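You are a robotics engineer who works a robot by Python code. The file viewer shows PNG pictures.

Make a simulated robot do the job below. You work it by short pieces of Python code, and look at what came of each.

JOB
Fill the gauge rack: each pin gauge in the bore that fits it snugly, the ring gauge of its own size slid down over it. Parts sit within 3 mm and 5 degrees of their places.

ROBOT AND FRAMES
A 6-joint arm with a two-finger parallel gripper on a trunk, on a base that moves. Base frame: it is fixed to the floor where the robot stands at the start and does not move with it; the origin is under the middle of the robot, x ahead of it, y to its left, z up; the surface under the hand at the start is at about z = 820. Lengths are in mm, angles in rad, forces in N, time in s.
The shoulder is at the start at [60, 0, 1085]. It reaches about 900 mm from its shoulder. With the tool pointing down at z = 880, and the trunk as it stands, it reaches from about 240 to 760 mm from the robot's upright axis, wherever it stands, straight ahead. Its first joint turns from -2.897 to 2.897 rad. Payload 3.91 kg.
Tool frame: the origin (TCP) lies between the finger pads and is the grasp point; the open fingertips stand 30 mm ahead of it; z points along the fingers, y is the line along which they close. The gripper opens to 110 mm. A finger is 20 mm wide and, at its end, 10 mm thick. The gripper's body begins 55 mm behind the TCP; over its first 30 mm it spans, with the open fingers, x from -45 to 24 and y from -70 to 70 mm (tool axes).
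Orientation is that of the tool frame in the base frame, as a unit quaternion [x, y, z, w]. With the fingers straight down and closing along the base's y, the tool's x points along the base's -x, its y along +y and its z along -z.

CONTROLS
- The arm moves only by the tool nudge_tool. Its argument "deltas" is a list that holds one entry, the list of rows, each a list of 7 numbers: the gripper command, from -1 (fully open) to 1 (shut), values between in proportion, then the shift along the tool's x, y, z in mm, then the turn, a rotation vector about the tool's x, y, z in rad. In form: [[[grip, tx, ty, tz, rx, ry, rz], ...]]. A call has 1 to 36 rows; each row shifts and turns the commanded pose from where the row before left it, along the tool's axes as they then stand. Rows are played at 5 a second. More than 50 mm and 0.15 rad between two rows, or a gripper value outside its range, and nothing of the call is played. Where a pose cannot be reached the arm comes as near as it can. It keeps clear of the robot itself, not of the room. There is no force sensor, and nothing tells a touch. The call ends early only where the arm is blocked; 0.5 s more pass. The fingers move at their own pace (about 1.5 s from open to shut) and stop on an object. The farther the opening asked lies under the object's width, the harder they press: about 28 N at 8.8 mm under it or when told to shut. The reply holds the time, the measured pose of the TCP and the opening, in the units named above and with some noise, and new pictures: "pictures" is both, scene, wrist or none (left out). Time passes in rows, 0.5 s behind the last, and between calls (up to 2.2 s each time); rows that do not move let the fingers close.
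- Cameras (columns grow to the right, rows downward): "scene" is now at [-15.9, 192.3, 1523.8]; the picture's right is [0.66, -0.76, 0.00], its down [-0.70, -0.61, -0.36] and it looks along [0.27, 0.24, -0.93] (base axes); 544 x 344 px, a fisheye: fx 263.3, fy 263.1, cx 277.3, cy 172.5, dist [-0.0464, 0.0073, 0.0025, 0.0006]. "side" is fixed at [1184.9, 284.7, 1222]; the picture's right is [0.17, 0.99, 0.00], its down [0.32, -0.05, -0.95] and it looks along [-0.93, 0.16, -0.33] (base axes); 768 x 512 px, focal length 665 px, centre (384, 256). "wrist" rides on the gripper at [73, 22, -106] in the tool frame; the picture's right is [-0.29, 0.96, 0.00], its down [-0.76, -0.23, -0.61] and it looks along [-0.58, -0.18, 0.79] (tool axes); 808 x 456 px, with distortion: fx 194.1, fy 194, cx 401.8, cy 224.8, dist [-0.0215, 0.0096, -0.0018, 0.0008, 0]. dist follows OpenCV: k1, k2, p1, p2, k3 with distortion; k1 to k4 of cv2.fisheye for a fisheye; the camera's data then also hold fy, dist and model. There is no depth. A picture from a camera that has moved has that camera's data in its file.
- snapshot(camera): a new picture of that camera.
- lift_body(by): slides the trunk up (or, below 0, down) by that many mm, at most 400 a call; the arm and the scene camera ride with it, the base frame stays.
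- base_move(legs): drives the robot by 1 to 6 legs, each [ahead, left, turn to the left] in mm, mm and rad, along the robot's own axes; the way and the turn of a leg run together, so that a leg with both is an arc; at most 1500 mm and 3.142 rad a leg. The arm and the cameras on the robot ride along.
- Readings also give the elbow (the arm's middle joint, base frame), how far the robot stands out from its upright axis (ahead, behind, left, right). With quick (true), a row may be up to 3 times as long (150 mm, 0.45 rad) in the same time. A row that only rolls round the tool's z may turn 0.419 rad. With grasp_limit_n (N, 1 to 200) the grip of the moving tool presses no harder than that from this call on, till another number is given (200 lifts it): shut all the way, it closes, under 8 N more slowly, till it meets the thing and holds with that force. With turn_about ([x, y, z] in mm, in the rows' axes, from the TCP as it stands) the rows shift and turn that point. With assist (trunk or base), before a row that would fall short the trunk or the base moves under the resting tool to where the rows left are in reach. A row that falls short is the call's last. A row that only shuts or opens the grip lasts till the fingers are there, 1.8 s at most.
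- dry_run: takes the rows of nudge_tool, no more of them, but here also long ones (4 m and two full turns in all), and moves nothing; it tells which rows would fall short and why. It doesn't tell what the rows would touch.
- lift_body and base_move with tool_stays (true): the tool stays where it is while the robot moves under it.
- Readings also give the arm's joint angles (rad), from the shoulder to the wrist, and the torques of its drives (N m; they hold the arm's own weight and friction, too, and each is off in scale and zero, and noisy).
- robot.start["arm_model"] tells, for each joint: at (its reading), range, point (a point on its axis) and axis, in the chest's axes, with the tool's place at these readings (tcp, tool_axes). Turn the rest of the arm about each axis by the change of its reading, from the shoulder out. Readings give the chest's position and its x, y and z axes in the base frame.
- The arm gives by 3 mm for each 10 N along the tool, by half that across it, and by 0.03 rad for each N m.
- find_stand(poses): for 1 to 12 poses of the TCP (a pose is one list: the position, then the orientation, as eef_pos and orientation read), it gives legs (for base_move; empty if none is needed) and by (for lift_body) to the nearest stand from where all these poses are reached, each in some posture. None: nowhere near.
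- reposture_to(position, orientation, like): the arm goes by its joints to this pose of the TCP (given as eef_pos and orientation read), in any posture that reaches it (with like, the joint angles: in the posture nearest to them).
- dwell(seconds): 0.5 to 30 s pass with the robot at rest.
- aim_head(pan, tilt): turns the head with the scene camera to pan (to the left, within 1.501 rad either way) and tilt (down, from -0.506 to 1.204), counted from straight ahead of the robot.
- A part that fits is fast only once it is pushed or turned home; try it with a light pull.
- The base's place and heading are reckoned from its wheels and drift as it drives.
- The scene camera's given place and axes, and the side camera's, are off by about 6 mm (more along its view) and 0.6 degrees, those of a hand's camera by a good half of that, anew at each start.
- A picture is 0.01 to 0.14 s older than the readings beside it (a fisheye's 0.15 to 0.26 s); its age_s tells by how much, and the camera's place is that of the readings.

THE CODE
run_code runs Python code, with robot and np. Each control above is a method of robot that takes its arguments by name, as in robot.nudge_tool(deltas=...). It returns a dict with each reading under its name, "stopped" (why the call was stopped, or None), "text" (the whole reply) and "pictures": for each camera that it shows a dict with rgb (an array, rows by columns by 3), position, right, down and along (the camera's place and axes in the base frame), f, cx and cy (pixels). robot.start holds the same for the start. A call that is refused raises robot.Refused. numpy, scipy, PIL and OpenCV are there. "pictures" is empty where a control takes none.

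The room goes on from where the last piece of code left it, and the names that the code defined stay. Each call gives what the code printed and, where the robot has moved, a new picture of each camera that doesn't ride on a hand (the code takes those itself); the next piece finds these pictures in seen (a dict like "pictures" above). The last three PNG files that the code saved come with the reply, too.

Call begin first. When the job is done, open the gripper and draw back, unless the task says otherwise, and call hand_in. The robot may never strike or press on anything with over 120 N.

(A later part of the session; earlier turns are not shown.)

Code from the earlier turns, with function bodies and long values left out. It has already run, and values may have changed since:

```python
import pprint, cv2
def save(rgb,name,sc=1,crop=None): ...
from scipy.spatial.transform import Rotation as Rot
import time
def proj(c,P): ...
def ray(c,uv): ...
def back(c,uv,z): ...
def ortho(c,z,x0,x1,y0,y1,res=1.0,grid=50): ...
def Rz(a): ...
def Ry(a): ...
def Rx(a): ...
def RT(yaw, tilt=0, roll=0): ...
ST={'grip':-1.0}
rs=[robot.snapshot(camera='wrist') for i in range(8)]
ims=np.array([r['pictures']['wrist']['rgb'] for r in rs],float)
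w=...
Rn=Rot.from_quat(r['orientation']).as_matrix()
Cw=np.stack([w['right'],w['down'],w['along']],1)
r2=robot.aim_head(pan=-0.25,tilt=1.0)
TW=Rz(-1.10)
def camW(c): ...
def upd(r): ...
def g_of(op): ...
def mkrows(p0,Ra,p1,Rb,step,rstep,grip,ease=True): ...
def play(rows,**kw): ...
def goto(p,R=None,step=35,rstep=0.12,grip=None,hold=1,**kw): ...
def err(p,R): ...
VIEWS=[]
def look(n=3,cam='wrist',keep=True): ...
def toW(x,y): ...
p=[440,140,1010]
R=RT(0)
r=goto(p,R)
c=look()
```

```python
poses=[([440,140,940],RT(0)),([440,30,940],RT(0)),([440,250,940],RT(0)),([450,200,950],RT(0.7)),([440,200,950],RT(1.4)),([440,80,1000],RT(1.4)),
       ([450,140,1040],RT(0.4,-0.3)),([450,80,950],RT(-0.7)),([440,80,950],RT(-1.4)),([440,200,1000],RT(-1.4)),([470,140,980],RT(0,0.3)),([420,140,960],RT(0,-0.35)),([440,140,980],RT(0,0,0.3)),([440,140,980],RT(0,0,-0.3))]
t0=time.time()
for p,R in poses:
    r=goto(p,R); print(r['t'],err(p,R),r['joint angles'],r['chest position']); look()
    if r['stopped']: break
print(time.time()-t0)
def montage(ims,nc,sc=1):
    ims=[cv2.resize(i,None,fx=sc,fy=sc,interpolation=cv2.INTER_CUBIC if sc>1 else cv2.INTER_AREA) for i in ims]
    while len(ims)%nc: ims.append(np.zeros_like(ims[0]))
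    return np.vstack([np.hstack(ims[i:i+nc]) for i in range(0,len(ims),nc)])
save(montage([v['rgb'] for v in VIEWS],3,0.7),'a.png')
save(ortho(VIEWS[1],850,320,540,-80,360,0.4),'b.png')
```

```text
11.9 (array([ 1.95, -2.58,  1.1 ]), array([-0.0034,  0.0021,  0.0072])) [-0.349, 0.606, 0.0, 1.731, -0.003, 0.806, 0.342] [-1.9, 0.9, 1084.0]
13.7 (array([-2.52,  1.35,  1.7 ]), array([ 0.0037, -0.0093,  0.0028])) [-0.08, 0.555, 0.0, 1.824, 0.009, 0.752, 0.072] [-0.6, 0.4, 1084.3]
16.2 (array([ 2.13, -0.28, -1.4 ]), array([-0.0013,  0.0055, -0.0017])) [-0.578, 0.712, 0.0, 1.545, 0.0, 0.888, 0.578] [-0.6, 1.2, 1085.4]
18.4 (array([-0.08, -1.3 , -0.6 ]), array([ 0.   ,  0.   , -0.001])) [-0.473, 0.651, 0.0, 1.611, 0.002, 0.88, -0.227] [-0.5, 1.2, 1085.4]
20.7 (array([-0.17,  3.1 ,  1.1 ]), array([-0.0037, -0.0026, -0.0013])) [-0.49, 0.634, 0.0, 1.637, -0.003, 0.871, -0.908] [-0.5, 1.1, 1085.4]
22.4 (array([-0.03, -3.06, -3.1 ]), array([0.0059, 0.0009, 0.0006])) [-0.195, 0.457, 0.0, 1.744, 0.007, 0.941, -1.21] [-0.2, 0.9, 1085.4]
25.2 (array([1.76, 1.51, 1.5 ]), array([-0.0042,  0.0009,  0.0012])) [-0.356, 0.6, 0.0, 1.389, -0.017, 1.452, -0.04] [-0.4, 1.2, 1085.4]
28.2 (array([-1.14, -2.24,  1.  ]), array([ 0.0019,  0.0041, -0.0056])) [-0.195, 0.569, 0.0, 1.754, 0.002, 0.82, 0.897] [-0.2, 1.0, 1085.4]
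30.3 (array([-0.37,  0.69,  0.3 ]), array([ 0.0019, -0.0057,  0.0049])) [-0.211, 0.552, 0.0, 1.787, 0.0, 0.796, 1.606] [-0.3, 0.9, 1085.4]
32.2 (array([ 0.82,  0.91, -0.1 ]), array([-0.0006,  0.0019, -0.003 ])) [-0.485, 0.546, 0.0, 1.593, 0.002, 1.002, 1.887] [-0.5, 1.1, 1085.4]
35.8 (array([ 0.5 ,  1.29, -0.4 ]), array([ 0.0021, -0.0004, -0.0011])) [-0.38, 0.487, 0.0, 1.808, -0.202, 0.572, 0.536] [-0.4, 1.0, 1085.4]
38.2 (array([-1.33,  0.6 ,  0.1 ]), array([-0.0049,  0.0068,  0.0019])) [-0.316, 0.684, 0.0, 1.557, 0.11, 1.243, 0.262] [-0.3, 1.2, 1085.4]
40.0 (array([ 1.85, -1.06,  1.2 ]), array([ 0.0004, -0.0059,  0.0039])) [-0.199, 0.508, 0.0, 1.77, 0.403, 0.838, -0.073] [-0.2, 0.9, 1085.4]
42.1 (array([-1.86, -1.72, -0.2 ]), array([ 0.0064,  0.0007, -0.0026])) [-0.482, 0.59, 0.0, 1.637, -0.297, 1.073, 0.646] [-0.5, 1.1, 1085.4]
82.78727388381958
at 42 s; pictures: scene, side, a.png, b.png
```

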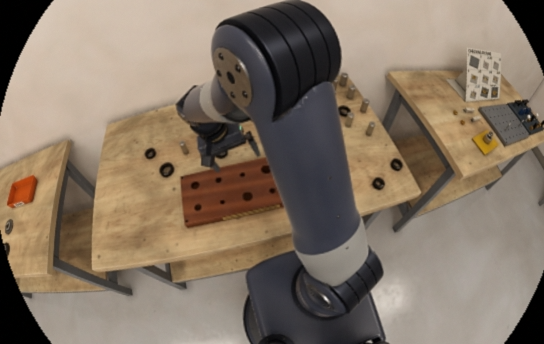

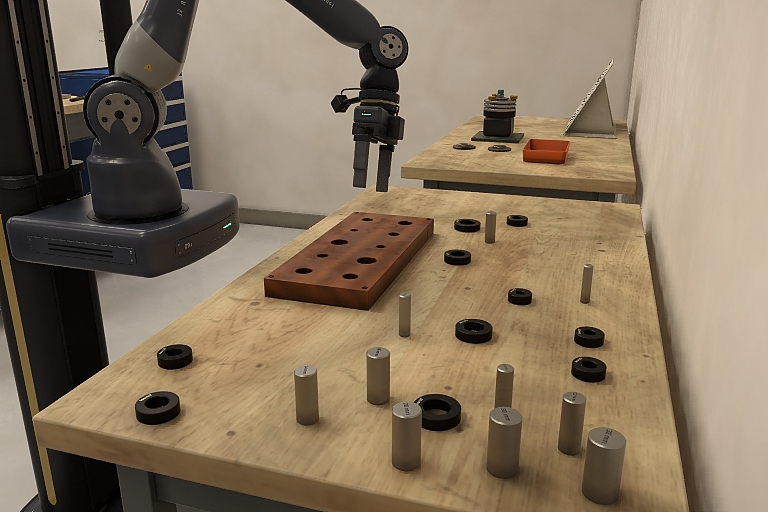

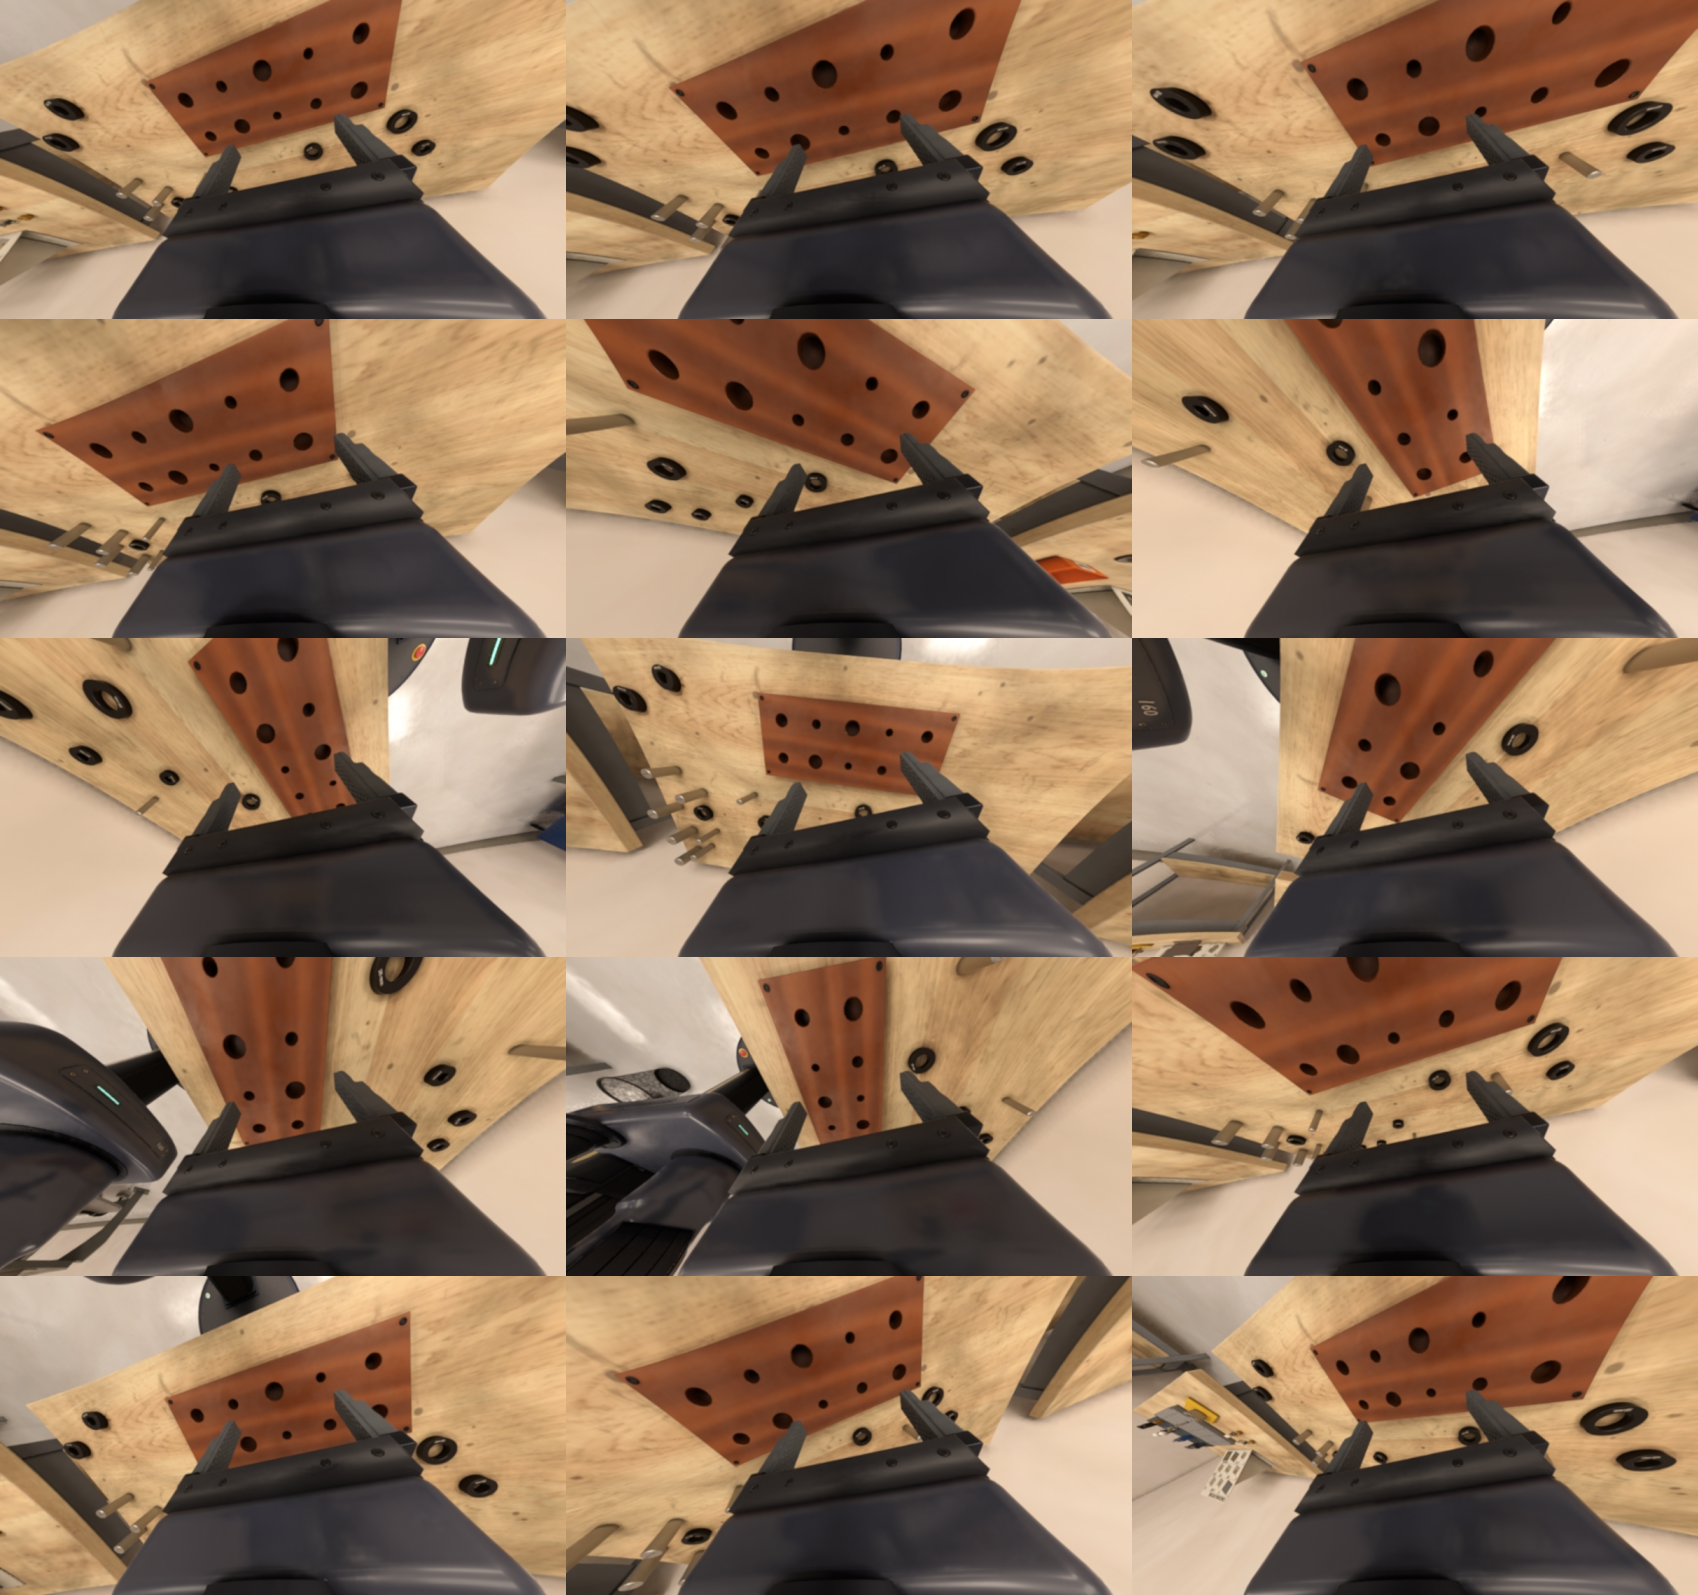

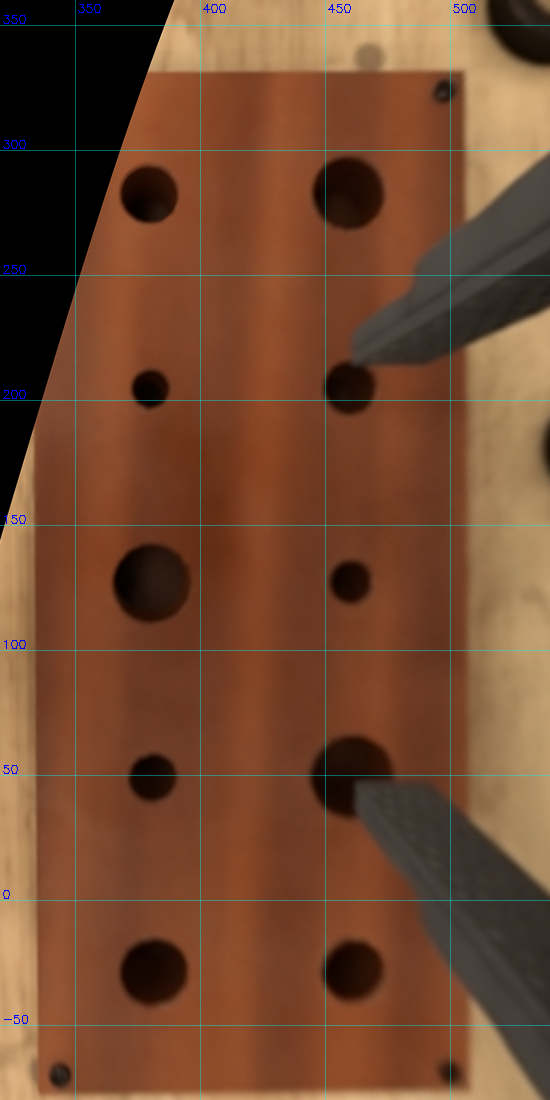

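```python
from scipy.optimize import least_squares
from scipy.ndimage import map_coordinates, gaussian_filter1d
# nominal hand-eye, as the given data have it
Ts=[];Rs=[]
for v in VIEWS:
    C=np.stack([v['right'],v['down'],v['along']],1); Rs.append(v['tR'].T@C); Ts.append(v['tR'].T@(v['position']-v['tp']))
print(np.round(Ts,2)); RCN=Rot.from_matrix(np.array(Rs)).mean().as_matrix(); TCN=np.mean(Ts,0); print(RCN,TCN)
print(np.round([Rot.from_matrix(RCN.T@x).as_rotvec() for x in Rs],4))
# gripper mask (open)
med=np.max([v['rgb'][...,0] for v in VIEWS],0)
GM=np.percentile([v['rgb'][...,0] for v in VIEWS],80,axis=0)<100
GM[:150]=False
GM=cv2.dilate(GM.astype(np.uint8),np.ones((7,7),np.uint8))>0
save((GM*255).astype(np.uint8),'a.png')
```

```text
[[  70.92   23.78 -104.37]
 [  72.81   23.61 -106.93]
 [  72.12   23.72 -104.09]
 [  72.44   24.23 -104.24]
 [  70.92   22.63 -106.9 ]
 [  72.08   21.89 -104.64]
 [  71.98   21.9  -106.27]
 [  71.65   23.35 -104.58]
 [  73.57   23.27 -103.61]
 [  74.89   23.88 -105.19]
 [  73.51   22.9  -104.77]
 [  73.05   22.99 -104.44]
 [  72.87   22.26 -106.14]
 [  73.91   23.3  -102.64]
 [  72.42   24.99 -105.29]]
[[-2.90037508e-01 -7.59605963e-01 -5.82131450e-01]
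 [ 9.57015155e-01 -2.30519250e-01 -1.76019511e-01]
 [-4.87035347e-04 -6.08160880e-01  7.93813648e-01]] [  72.60893237   23.24684878 -104.94006629]
[[-0.0012  0.0009 -0.0028]
 [ 0.0019  0.0001  0.001 ]
 [ 0.0022 -0.0003  0.0018]
 [-0.0031 -0.     -0.0013]
 [ 0.0001 -0.0003 -0.0018]
 [-0.0003  0.0019  0.0012]
 [ 0.0016 -0.0003  0.0019]
 [-0.0004 -0.0029  0.0013]
 [-0.0009  0.0012 -0.0008]
 [-0.0011  0.0016  0.0003]
 [ 0.0021 -0.0004 -0.0003]
 [-0.0016 -0.0002 -0.0007]
 [ 0.0003  0.0001  0.0013]
 [ 0.0005 -0.0006  0.0011]
 [ 0.0001 -0.0007 -0.0022]]
at 42 s; pictures: a.png
```

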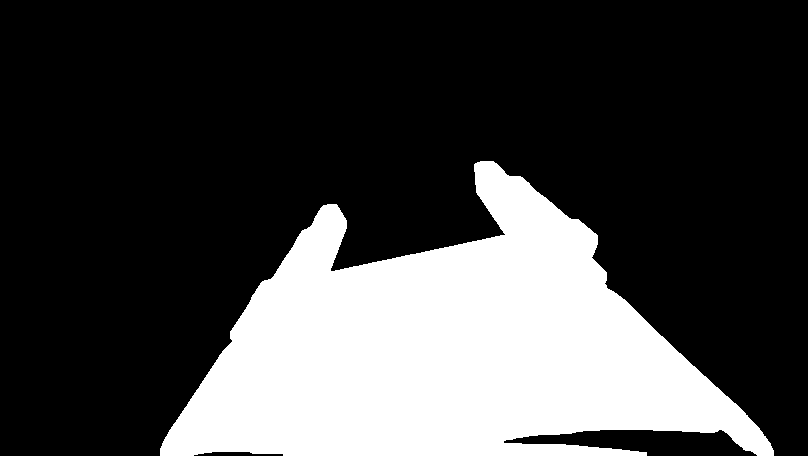

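```python
GM[400:,160:780]=True
def samp(img,uv): return map_coordinates(img,[uv[...,1],uv[...,0]],order=3,mode='nearest',prefilter=False)
from scipy.ndimage import spline_filter
def rim_pts(v,cx,cy,z,rad,span=4.0,sign=1,ch=0,mask=GM,n=48,thr=15,img=None):
    # edge points (pixels) along a horizontal circle; sign=1: dark inside, bright outside
    if img is None:
        key='spl%d'%ch
        if key not in v: v[key]=spline_filter(v['rgb'][...,ch].astype(float))
        img=v[key]
    th=np.linspace(0,2*np.pi,n,endpoint=False); rr=np.arange(-span,span+1e-6,0.1)+rad
    P=np.stack([cx+np.cos(th)[:,None]*rr,cy+np.sin(th)[:,None]*rr,np.full((n,len(rr)),z)],-1)
    uv=proj(v,P); out=[];ths=[]
    H,W=img.shape
    for i in range(n):
        u=uv[i]
        if np.isnan(u).any() or u[:,0].min()<3 or u[:,1].min()<3 or u[:,0].max()>W-4 or u[:,1].max()>H-4: continue
        if mask is not None and mask[u[:,1].round().astype(int),u[:,0].round().astype(int)].any(): continue
        pr=samp(img,u); ds=np.linalg.norm(u[-1]-u[0])/(len(u)-1)
        g=sign*gaussian_filter1d(pr,max(0.4/ds,1),order=1,mode='nearest')/ds; k=int(g.argmax())
        if k<3 or k>len(rr)-4 or g[k]<thr*0.4: continue
        out.append(u[k]);ths.append(th[i])
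    return np.array(out).reshape(-1,2),np.array(ths)
def fitcirc(xy,r=None):
    c=xy.mean(0); r0=np.linalg.norm(xy-c,axis=1).mean()
    A=np.c_[2*xy,np.ones(len(xy))]; sol=np.linalg.lstsq(A,(xy**2).sum(1),rcond=None)[0]; c=sol[:2]; r0=np.sqrt(sol[2]+c@c)
    if r is None: o=least_squares(lambda x:np.linalg.norm(xy-x[:2],axis=1)-x[2],[*c,r0],loss='soft_l1',f_scale=0.2); return o.x,np.std(o.fun)
    o=least_squares(lambda x:np.linalg.norm(xy-x[:2],axis=1)-r,c,loss='soft_l1',f_scale=0.2); return np.r_[o.x,r],np.std(o.fun)
B0=np.array([[379.5,282,11.5],[380,204,7.5],[380.5,126.5,15.5],[381,49,9.5],[381.5,-29,13.3],[459,283,14.2],[460,205,10.4],[460,127,8.3],[460.5,49.5,16.5],[461,-28,12.3]])
def bore_obs(v,B,z,mask=GM,span0=7):
    obs={}
    for j,(x,y,r) in enumerate(B):
        e=np.array([x,y,r]); ok=True
        for span in (span0,4,3):
            uv,th=rim_pts(v,e[0],e[1],z,e[2],span=min(span,e[2]-1),mask=mask)
            if len(uv)<24: ok=False;break
            e,sd=fitcirc(back(v,uv,z)[:,:2])
            if abs(e[2]-r)>2.5: ok=False;break
        if ok and sd<0.5: obs[j]=(uv,e,sd)
    return obs
OBS=[bore_obs(v,B0,850) for v in VIEWS]
for i,o in enumerate(OBS): print(i,len(o),np.round(np.mean([o[j][1]-B0[j] for j in o],0),2),np.round(np.mean([o[j][2] for j in o]),2))
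```

```text
0 10 [ 0.6   0.89 -0.36] 0.18
1 10 [ 0.04  0.17 -0.15] 0.19
2 8 [-1.48  2.12 -0.21] 0.15
3 10 [-0.86 -0.8  -0.33] 0.24
4 8 [-0.53 -1.66 -0.08] 0.16
5 6 [-2.65 -1.41 -0.27] 0.12
6 8 [-3.82  0.53 -0.35] 0.15
7 9 [-0.56  0.42 -0.58] 0.17
8 7 [-0.37  1.75 -0.32] 0.17
9 7 [ 0.9   0.3  -0.28] 0.17
10 8 [ 0.31 -2.57 -0.56] 0.18
11 8 [-2.38  0.71 -0.18] 0.19
12 8 [-0.65  0.43 -0.34] 0.17
13 10 [-2.22  1.1  -0.34] 0.18
14 10 [-1.27  1.7  -0.31] 0.19
at 42 s; pictures: none, as the robot has not moved
```

```python
def Cof(v): return np.stack([v['right'],v['down'],v['along']],1)
def setcam(v,pos,C):
    w=dict(v); w['position']=np.array(pos); w['right'],w['down'],w['along']=C[:,0],C[:,1],C[:,2]; return w
def nrays(v,uv): return ray(v,uv)@Cof(v)   # in camera axes
def BA(views,obs,mode,sp=1.0,sr=0.003):
    nv=len(views); N=[{j:nrays(v,o[j][0]) for j in o} for v,o in zip(views,obs)]
    def cam(x,i):
        v=views[i]; d=x[37+6*i:43+6*i]
        if mode=='tcp': Rt,pt=v['tR'],v['tp']
        elif mode=='cam': Rt=Cof(v)@RCN.T; pt=v['position']-Rt@TCN
        else:
            Rt=Rot.from_matrix(np.array([v['tR'],Cof(v)@RCN.T])).mean().as_matrix(); pt=0.5*(v['tp']+v['position']-Rt@TCN)
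        Rt=Rot.from_rotvec(d[3:]*1e-3).as_matrix()@Rt; pt=pt+d[:3]
        return pt+Rt@(TCN+x[31:34]), Rt@Rot.from_rotvec(x[34:37]*1e-3).as_matrix()@RCN
    def f(x):
        B=x[:30].reshape(10,3); z=x[30]; res=[]
        for i in range(nv):
            p,C=cam(x,i)
            for j,n in N[i].items():
                d=n@C.T; P=p+d*((z-p[2])/d[:,2])[:,None]
                res.append((np.linalg.norm(P[:,:2]-B[j,:2],axis=1)-B[j,2])/0.4)
        d=x[37:].reshape(-1,6); res+= [(d[:,:3]/sp).ravel(),(d[:,3:]*1e-3/sr).ravel(),x[31:34]/4,x[34:37]/8]
        return np.concatenate(res)
    x0=np.r_[B0.ravel(),850,np.zeros(6+6*nv)]
    o=least_squares(f,x0,loss='soft_l1'); return o
for mode in ('tcp','cam','avg'):
    o=BA(VIEWS,OBS,mode); x=o.x; d=x[37:].reshape(-1,6)
    print(mode,'cost',round(o.cost,1),'z',x[30].round(2),'dT',x[31:34].round(2),'dR',x[34:37].round(2),'pose sd',d.std(0).round(2))
    print(x[:30].reshape(10,3).round(2)*[1,1,2])
    print(d.round(1))
```

```text
tcp cost 788.5 z 931.37 dT [-30.76 -12.29  20.66] dR [-1.99 -3.25  3.73] pose sd [ 3.77 26.12 13.61  1.82  1.25  1.55]
[[406.73 213.6   11.68]
 [406.8  173.35   7.46]
 [406.96 133.1   15.96]
 [407.    92.89   9.46]
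 [407.1   52.74  13.58]
 [448.03 213.76  14.82]
 [448.13 173.46  10.58]
 [448.23 133.17   8.38]
 [448.27  92.93  16.76]
 [448.37  52.66  12.4 ]]
[[  1.7   0.1 -23.9  -0.5  -2.8   2.3]
 [  0.4   2.3   8.4   0.1  -0.6  -0.6]
 [  3.7  52.3   7.2   2.3   2.5  -1.4]
 [  1.4 -50.7   9.2  -1.8   1.1   1.7]
 [ -3.3 -24.1   4.6  -2.7  -1.   -2.6]
 [ -0.4 -25.9   3.5   0.6  -0.7   0.2]
 [ -0.1  34.  -17.9  -2.3  -0.   -1.5]
 [-12.5  -2.1 -38.6  -1.8  -1.1  -1.3]
 [ -3.3  28.    3.3   0.8  -2.1   2.5]
 [ -0.4  26.    3.9   4.   -2.1  -0.7]
 [ -1.3 -30.4 -19.7   1.4  -0.8   2.6]
 [ -3.5  -0.2  -7.6  -0.6  -1.3  -0.1]
 [  1.5   0.1   0.1   0.1  -1.3  -1.2]
 [  1.    9.9  -9.8   1.9  -1.2   0.3]
 [  2.8  -6.9  -9.3  -1.4  -0.9   0.3]]
cam cost 784.8 z 932.96 dT [-31.09 -11.67  19.96] dR [-1.92 -3.45  3.78] pose sd [ 3.9  26.15 13.37  1.61  1.38  1.38]
[[407.46 214.07  11.68]
 [407.52 173.81   7.46]
 [407.68 133.52  15.98]
 [407.71  93.27   9.48]
 [407.8   53.07  13.6 ]
 [448.79 214.23  14.82]
 [448.88 173.9   10.58]
 [448.98 133.58   8.4 ]
 [449.02  93.3   16.78]
 [449.12  52.97  12.4 ]]
[[  0.2  -0.6 -22.5   0.2  -2.   -0.6]
 [  1.2   1.6   7.5  -1.3  -1.7   0. ]
 [  3.8  51.6   9.2   0.8   1.5   0.1]
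 [  1.3 -51.7  10.6  -0.4   3.4   0.7]
 [ -4.1 -24.9   3.6  -1.9  -0.7  -3.9]
 [ -0.3 -26.4   4.7  -0.3  -1.2   0.1]
 [ -0.2  33.7 -18.1  -2.   -0.5   0. ]
 [-12.9  -2.4 -36.9  -0.4  -0.7   0.8]
 [ -2.7  27.5   5.5   1.   -1.8   1.1]
 [ -0.7  24.4   4.5   5.1  -1.5  -1.4]
 [ -0.7 -30.8 -18.3  -0.3  -1.2   2.4]
 [ -2.7  -0.   -6.3   0.1  -0.4  -0.4]
 [  1.5   0.8   0.1  -0.5  -1.3  -0.2]
 [  2.7   9.3  -6.7   1.3  -1.6   1.3]
 [  3.1  -8.9  -8.   -0.   -1.6  -1. ]]
avg cost 785.4 z 931.6 dT [-31.14 -11.95  20.73] dR [-1.92 -3.3   3.81] pose sd [ 3.78 26.11 13.47  1.61  1.24  1.31]
[[407.14 213.89  11.7 ]
 [407.2  173.61   7.46]
 [407.36 133.31  15.98]
 [407.39  93.04   9.48]
 [407.48  52.84  13.6 ]
 [448.48 214.05  14.84]
 [448.57 173.71  10.6 ]
 [448.67 133.37   8.4 ]
 [448.72  93.08  16.8 ]
 [448.81  52.75  12.4 ]]
[[  0.8  -0.2 -23.2  -0.1  -2.4   0.8]
 [  0.6   1.9   7.9  -0.6  -1.2  -0.3]
 [  3.5  51.9   8.1   1.6   1.9  -0.7]
 [  1.2 -51.2   9.9  -1.1   2.2   1.2]
 [ -3.8 -24.6   4.   -2.3  -0.8  -3.2]
 [ -0.4 -26.3   4.    0.2  -0.9   0.2]
 [ -0.1  33.6 -18.1  -2.1  -0.3  -0.8]
 [-12.7  -2.4 -37.7  -1.1  -0.9  -0.3]
 [ -3.1  27.9   4.4   0.9  -1.9   1.8]
 [ -0.5  25.4   4.2   4.4  -1.9  -1. ]
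 [ -1.  -30.3 -19.1   0.5  -1.    2.5]
 [ -3.4  -0.2  -7.1  -0.3  -0.9  -0.2]
 [  1.5   0.5   0.1  -0.2  -1.3  -0.7]
 [  1.7   9.4  -8.3   1.6  -1.4   0.8]
 [  2.8  -7.8  -8.7  -0.7  -1.2  -0.3]]
at 42 s; pictures: none, as the robot has not moved
```

```python
def rob(r): return np.sign(r)*np.sqrt(2*(np.sqrt(1+r*r)-1))
def BA(views,obs,mode,sp=1.0,sr=0.003):
    nv=len(views); N=[{j:nrays(v,o[j][0]) for j in o} for v,o in zip(views,obs)]
    def cam(x,i):
        v=views[i]; d=x[37+6*i:43+6*i]
        if mode=='tcp': Rt,pt=v['tR'],v['tp']
        elif mode=='cam': Rt=Cof(v)@RCN.T; pt=v['position']-Rt@TCN
        else:
            Rt=Rot.from_matrix(np.array([v['tR'],Cof(v)@RCN.T])).mean().as_matrix(); pt=0.5*(v['tp']+v['position']-Rt@TCN)
        Rt=Rot.from_rotvec(d[3:]*1e-3).as_matrix()@Rt; pt=pt+d[:3]
        return pt+Rt@(TCN+x[31:34]), Rt@Rot.from_rotvec(x[34:37]*1e-3).as_matrix()@RCN
    def f(x):
        B=x[:30].reshape(10,3); z=x[30]; res=[]
        for i in range(nv):
            p,C=cam(x,i)
            for j,n in N[i].items():
                d=n@C.T; P=p+d*((z-p[2])/d[:,2])[:,None]
                res.append(rob((np.linalg.norm(P[:,:2]-B[j,:2],axis=1)-B[j,2])/(p[2]-z)*220/0.4))
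        d=x[37:].reshape(-1,6); res+= [(d[:,:3]/sp).ravel(),(d[:,3:]*1e-3/sr).ravel(),x[31:34]/4,x[34:37]/8]
        return np.concatenate(res)
    x0=np.r_[B0.ravel(),850,np.zeros(6+6*nv)]
    o=least_squares(f,x0); return o
BAS={}
for mode in ('tcp','cam','avg'):
    o=BA(VIEWS,OBS,mode); x=o.x; d=x[37:].reshape(-1,6); BAS[mode]=x
    print(mode,'cost',round(o.cost,1),'z',x[30].round(2),'dT',x[31:34].round(2),'dR',x[34:37].round(2),'pose sd',d.std(0).round(2))
    if mode=='avg': print(x[:30].reshape(10,3).round(2)*[1,1,2])
    print(d.round(1))
```

```text
tcp cost 952.1 z 851.57 dT [ 0.38 -3.02  1.99] dR [-2.03 -3.59  3.57] pose sd [0.62 0.55 0.53 2.06 1.74 1.57]
[[-0.3 -0.1 -0.1 -0.8 -3.3  2.3]
 [-1.   0.5  0.6 -0.1 -0.9 -0.6]
 [ 0.8  0.5 -1.1  2.1  3.3 -1.5]
 [ 1.3  0.2 -0.  -1.8  1.3  1.7]
 [ 0.   1.2  0.8 -3.  -1.9 -2.5]
 [-0.2 -0.7  0.2  0.4 -1.6  0.1]
 [ 0.7  0.3  0.4 -3.1 -0.2 -1.7]
 [-1.1  0.3  0.1 -2.1 -1.3 -1.3]
 [-0.3 -0.4 -0.2  1.1 -3.7  2.6]
 [ 0.1 -0.1  0.4  4.7 -3.4 -0.7]
 [-0.   0.4 -0.2  1.9 -1.3  2.5]
 [ 0.4 -0.9  0.2 -0.8 -2.1 -0.1]
 [ 0.1 -0.7  0.4 -0.1 -2.3 -1.2]
 [-0.4 -0.6 -0.6  1.7 -1.4  0.4]
 [ 0.1  0.1 -1.  -1.5 -1.3  0.2]]
cam cost 955.7 z 850.78 dT [-0.3  -2.15  2.96] dR [-2.01 -3.56  3.86] pose sd [0.83 0.64 0.75 1.78 1.79 1.38]
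[[-2.  -0.3  0.2  0.2 -2.1 -0.5]
 [-0.5  0.4 -1.2 -1.4 -2.4  0.1]
 [ 0.7  0.4 -0.1  0.7  2.   0.1]
 [ 1.  -0.5  0.4 -0.3  3.7  0.7]
 [-0.8  0.7 -1.2 -1.8 -1.3 -3.8]
 [ 0.2 -0.7  0.4 -0.7 -2.7  0. ]
 [ 0.9  0.6 -0.8 -2.5 -1.2 -0.1]
 [-1.2  0.7  0.7 -0.3 -0.7  0.9]
 [-0.1 -0.1  1.1  1.3 -3.3  1.3]
 [-0.5 -0.6  0.   5.7 -2.4 -1.4]
 [ 0.3  0.9  0.1 -0.1 -1.8  2.5]
 [ 0.5 -0.2  0.4  0.  -1.1 -0.3]
 [ 0.4  0.6 -0.6 -0.5 -2.5 -0.1]
 [ 1.1 -1.1  1.3  1.  -2.3  1.4]
 [ 0.1 -0.9 -0.7 -0.  -2.1 -1. ]]
avg cost 949.3 z 851.17 dT [ 0.04 -2.58  2.51] dR [-1.98 -3.57  3.65] pose sd [0.65 0.52 0.38 1.84 1.68 1.32]
[[380.04 277.22  22.02]
 [380.18 201.4   14.1 ]
 [380.5  125.57  30.12]
 [380.58  49.79  17.86]
 [380.76 -25.9   25.6 ]
 [457.88 277.54  27.92]
 [458.06 201.61  19.98]
 [458.25 125.67  15.86]
 [458.37  49.84  31.66]
 [458.56 -26.1   23.38]]
[[-1.1 -0.2  0.1 -0.3 -2.7  0.9]
 [-0.8  0.5 -0.3 -0.7 -1.7 -0.2]
 [ 0.7  0.5 -0.6  1.4  2.6 -0.7]
 [ 1.2 -0.2  0.2 -1.1  2.5  1.2]
 [-0.4  0.9 -0.2 -2.4 -1.6 -3.2]
 [-0.1 -0.7  0.3 -0.1 -2.1  0.1]
 [ 0.8  0.4 -0.2 -2.8 -0.7 -0.9]
 [-1.1  0.4  0.4 -1.3 -1.  -0.2]
 [-0.2 -0.2  0.5  1.2 -3.5  1.9]
 [-0.2 -0.3  0.2  5.1 -3.  -1. ]
 [ 0.1  0.7 -0.1  1.  -1.6  2.5]
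 [ 0.4 -0.6  0.3 -0.4 -1.6 -0.2]
 [ 0.3 -0.  -0.1 -0.4 -2.4 -0.6]
 [ 0.3 -0.8  0.4  1.4 -1.8  0.9]
 [ 0.1 -0.4 -0.9 -0.7 -1.7 -0.4]]
at 42 s; pictures: none, as the robot has not moved
```

```python
x=BAS['avg']; TC=TCN+x[31:34]; RC=Rot.from_rotvec(x[34:37]*1e-3).as_matrix()@RCN; ZR=x[30]; BF=x[:30].reshape(10,3).copy()
SIZES=[22,14,30,18,26,28,20,16,32,24]
print(TC,RC)
def look(n=2,keep=True):
    cs=[robot.snapshot(camera='wrist')['pictures']['wrist'] for i in range(n)]
    c=camW(cs[-1]); c['rgb']=np.mean([x['rgb'] for x in cs],0).round().astype(np.uint8)
    c['tp']=ST['p'].copy(); c['tR']=ST['R'].copy(); c['q']=ST['r']['joint angles']; c['open']=ST['open']
    c['raw']=(c['position'].copy(),Cof(c)); c['cp']=ST['cp'].copy(); c['cR']=ST['cR'].copy()
    Rt=Rot.from_matrix(np.array([c['tR'],Cof(c)@RCN.T])).mean().as_matrix(); pt=0.5*(c['tp']+c['position']-Rt@TCN)
    c['op'],c['oR']=pt,Rt     # averaged reading, odometry frame
    c=settool(c,MAP['R']@pt+MAP['t'],MAP['R']@Rt)
    if keep: VIEWS.append(c)
    return c
def settool(c,pt,Rt):
    w=setcam(c,pt+Rt@TC,Rt@RC); w['p']=np.array(pt); w['R']=Rt; return w
MAP={'R':np.eye(3),'t':np.zeros(3)}   # odometry work frame -> map frame
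ST['cp']=ST['p'].copy(); ST['cR']=ST['R'].copy()
def cmove(p,R,step=35,rstep=0.12,grip=None,hold=1,ease=True,**kw):
    if grip is not None: ST['grip']=grip
    rows=mkrows(ST['cp'],ST['cR'],np.array(p,float),R,step,rstep,ST['grip'],ease)+[[ST['grip'],0,0,0,0,0,0]]*hold
    r=play(rows,**kw)
    if r.get('stopped'):
        ST['cp']=ST['p'].copy(); ST['cR']=ST['R'].copy(); print(r['text']); raise RuntimeError('stopped')
    ST['cp']=np.array(p,float); ST['cR']=R
    return r
def goto(p,R,blend=0.25,**kw):
    # p,R in the map frame
    p=MAP['R'].T@(np.array(p,float)-MAP['t']); R=MAP['R'].T@R
    r=cmove(p,R,**kw)
    e=ST['p']-ST['cp']; er=Rot.from_matrix(ST['R']@ST['cR'].T).as_rotvec(); ST['e']=(e.round(2),(er*1e3).round(1))
    if np.linalg.norm(e)>6 or np.linalg.norm(er)>0.03: print('LARGE ERR',ST['e'],r['text'])
    ST['cp']=ST['cp']+blend*e; ST['cR']=Rot.from_rotvec(er*blend).as_matrix()@ST['cR']
    return r
def rel(d,dr=(0,0,0),**kw):
    return cmove(ST['cp']+MAP['R'].T@np.array(d,float),Rot.from_rotvec(MAP['R'].T@np.array(dr,float)).as_matrix()@ST['cR'],**kw)
def pnp_bores(v,mask=GM,sp=1.0,sr=0.003):
    o=bore_obs(v,BF,ZR,mask=mask,span0=5); N={j:nrays(v,o[j][0]) for j in o}
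    def f(d):
        Rt=Rot.from_rotvec(d[3:6]*1e-3).as_matrix()@v['R']; p=v['p']+d[:3]+Rt@TC; C=Rt@RC; res=[]
        for j,n in N.items():
            dd=n@C.T; P=p+dd*((ZR-p[2])/dd[:,2])[:,None]
            res.append(rob((np.linalg.norm(P[:,:2]-BF[j,:2],axis=1)-BF[j,2]-d[6])/(p[2]-ZR)*220/0.4))
        return np.concatenate(res+[d[:3]/sp,d[3:6]*1e-3/sr,d[6:]/0.3])
    d=least_squares(f,np.zeros(7)).x
    return settool(v,v['p']+d[:3],Rot.from_rotvec(d[3:6]*1e-3).as_matrix()@v['R']),d,len(o)
def rv(Ra,Rb): return Rot.from_matrix(Ra@Rb.T).as_rotvec()*1e3
np.set_printoptions(suppress=True,linewidth=170)
goto([430,125,950],RT(0));print(ST['e']);goto([430,125,930],RT(0));print(ST['e'])
for d in [(0,0,0),(0,0,-5),(0.5,0,0),(0.5,0,0),(0.5,0,0),(-0.5,0,0),(-0.5,0,0),(-0.5,0,0),(0,.5,0),(0,.5,0),(0,.5,0),(0,-.5,0),(0,-.5,0),(0,-.5,0),(0,0,-5),(0,0,-5),(0,0,-5),(0,0,5),(0,0,5)]:
    rel(d); v=look(1,keep=False); w,dd,n=pnp_bores(v)
    print(d,'vis-cmd',(w['p']-ST['cp']).round(2),rv(w['R'],ST['cR']).round(1),'read-cmd',(v['tp']-ST['cp']).round(2),rv(v['tR'],ST['cR']).round(1),'avg-vis',(v['p']-w['p']).round(2),n)
```

```text
[  72.6460779    20.67091998 -102.43146688] [[-0.29352053 -0.75658491 -0.58431581]
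 [ 0.95594663 -0.23449473 -0.17657367]
 [-0.00342601 -0.61040273  0.79208382]]
(array([0.1 , 0.21, 0.  ]), array([-4.5,  0.4,  0. ]))
(array([ 0.95,  0.08, -0.7 ]), array([-6.2,  1.4, -1.7]))
(0, 0, 0) vis-cmd [ 0.3   0.78 -0.45] [-3.6  3.4 -0.9] read-cmd [ 0.71  0.06 -0.53] [-4.6  1.1 -1.3] avg-vis [ 0.17 -0.44  0.22] 9
(0, 0, -5) vis-cmd [ 1.02  1.55 -0.19] [-4.1  4.7 -0.9] read-cmd [ 1.91  0.79 -1.23] [-4.6  1.1 -1.3] avg-vis [ 0.48 -0.66 -0.23] 9
(0.5, 0, 0) vis-cmd [ 0.55  1.15 -0.53] [-3.5  3.9 -0.8] read-cmd [ 1.55  0.52 -1.53] [-4.6  1.1 -1.3] avg-vis [ 0.56 -0.54 -0.24] 9
(0.5, 0, 0) vis-cmd [ 0.49  0.84 -0.11] [-3.6  3.5 -1.1] read-cmd [ 0.42  1.1  -0.43] [-4.6  1.1 -1.3] avg-vis [ 0.13 -0.15 -0.06] 9
(0.5, 0, 0) vis-cmd [ 0.99  1.28 -0.1 ] [-3.5  3.5 -1.1] read-cmd [0.37 0.65 0.47] [-4.6  1.1 -1.3] avg-vis [-0.63  0.02  0.  ] 9
(-0.5, 0, 0) vis-cmd [0.98 1.21 0.43] [-3.7  3.6 -1. ] read-cmd [0.87 0.43 0.38] [-4.6  1.1 -1.3] avg-vis [-0.45 -0.02 -0.25] 9
(-0.5, 0, 0) vis-cmd [ 0.76  1.18 -0.09] [-3.9  3.9 -1.1] read-cmd [ 0.74  1.45 -0.33] [-4.6  1.1 -1.3] avg-vis [-0.11 -0.22 -0.33] 9
(-0.5, 0, 0) vis-cmd [ 1.3   1.18 -0.19] [-3.8  4.3 -1. ] read-cmd [ 1.24  1.45 -0.43] [-4.6  1.1 -1.3] avg-vis [-0.15 -0.22 -0.33] 9
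(0, 0.5, 0) vis-cmd [ 1.52  0.41 -0.75] [-3.9  3.8 -1. ] read-cmd [ 2.01 -0.56 -1.43] [-4.6  1.1 -1.3] avg-vis [ 0.33 -0.77 -0.22] 9
(0, 0.5, 0) vis-cmd [ 1.19  0.85 -1.36] [-4.   4.2 -1.1] read-cmd [ 0.12  0.22 -0.73] [-4.6  1.1 -1.3] avg-vis [-1.18 -0.12  0.74] 9
(0, 0.5, 0) vis-cmd [ 1.07  1.52 -0.61] [-3.8  3.2 -1.1] read-cmd [ 0.29  1.6  -1.53] [-4.6  1.1 -1.3] avg-vis [-0.82 -0.36  0.06] 9
(0, -0.5, 0) vis-cmd [ 0.6   0.72 -0.58] [-3.6  4.7 -1.1] read-cmd [-0.55  0.44 -0.43] [-4.6  1.1 -1.3] avg-vis [-0.92 -0.28 -0.24] 9
(0, -0.5, 0) vis-cmd [ 0.55  1.25 -0.64] [-3.6  4.4 -0.7] read-cmd [-0.6   1.03 -0.53] [-4.6  1.1 -1.3] avg-vis [-0.92 -0.22 -0.23] 9
(0, -0.5, 0) vis-cmd [ 0.52  1.78 -0.63] [-3.9  3.8 -0.9] read-cmd [-0.6   1.53 -0.43] [-4.6  1.1 -1.3] avg-vis [-0.82 -0.27 -0.19] 9
(0, 0, -5) vis-cmd [ 0.18  0.6  -1.28] [-3.6  3.5 -0.9] read-cmd [-0.19  0.95 -1.83] [-4.6  1.1 -1.3] avg-vis [-0.8   0.72  0.29] 9
(0, 0, -5) vis-cmd [ 0.91  1.28 -0.86] [-3.5  3.1 -0.8] read-cmd [-0.01  0.37 -1.62] [-4.6  1.1 -1.3] avg-vis [-1.02 -0.9  -0.16] 8
(0, 0, -5) vis-cmd [ 0.03  0.31 -0.55] [-3.8  5.2 -0.6] read-cmd [ 0.03  0.95 -0.73] [-4.6  1.1 -1.3] avg-vis [0.12 0.43 0.15] 8
(0, 0, 5) vis-cmd [ 0.8   1.12 -0.57] [-3.1  2.8 -0.8] read-cmd [-0.15  1.09  0.38] [-2.9  0.  -1.3] avg-vis [-0.76 -0.07  0.75] 8
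(0, 0, 5) vis-cmd [ 1.07  0.83 -0.94] [-4.3  4.8 -1. ] read-cmd [ 0.08 -0.03 -2.43] [-4.6  1.1 -1.3] avg-vis [-0.55 -0.78 -1.1 ] 9
at 55 s; pictures: scene, side
```

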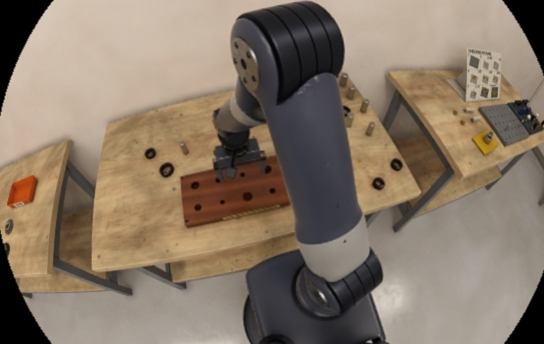

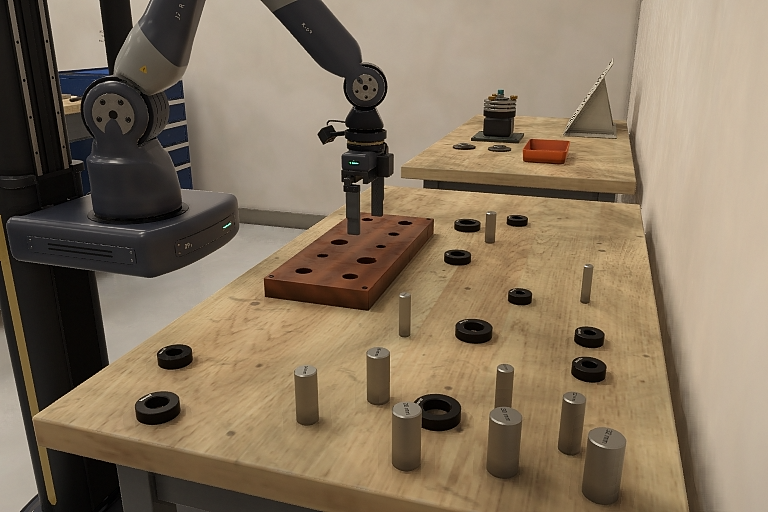

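```python
n0=len(VIEWS)
for p,R in [([480,0,960],RT(0)),([572,-127,940],RT(0)),([580,-127,940],RT(-0.9)),([560,-300,945],RT(-0.5)),([380,-330,945],RT(-0.5))]:
    goto(p,R); print(ST['e'],ST['r']['joint angles'])
    if p[0]!=480: look()
save(VIEWS[n0]['rgb'],'a.png',4,crop=(200,20,620,280))
save(VIEWS[n0+2]['rgb'],'b.png',3,crop=(100,0,700,300))
save(VIEWS[n0+3]['rgb'],'c.png',3,crop=(100,0,700,300))
```

```text
(array([ 0.99,  0.08, -0.1 ]), array([-5.1,  3.1, -1.7])) [0.0, 0.6, 0.0, 1.66, -0.003, 0.883, 0.003]
(array([-0.66,  0.49, -0.2 ]), array([-5.1,  3.1, -1.7])) [0.241, 0.855, 0.0, 1.264, -0.005, 1.023, -0.237]
(array([ 0.12, -1.1 , -0.2 ]), array([0.6, 2.8, 0.3])) [0.237, 0.873, 0.0, 1.23, -0.002, 1.038, 0.661]
(array([ 1.4 ,  0.57, -1.9 ]), array([-0. , -2.8,  1.1])) [0.539, 0.986, 0.0, 0.993, 0.002, 1.159, -0.042]
(array([-0.6 ,  2.35,  1.7 ]), array([-0. , -2.8,  1.1])) [0.801, 0.7, 0.0, 1.536, 0.005, 0.902, -0.307]
at 67 s; pictures: scene, side, a.png, b.png, c.png
```

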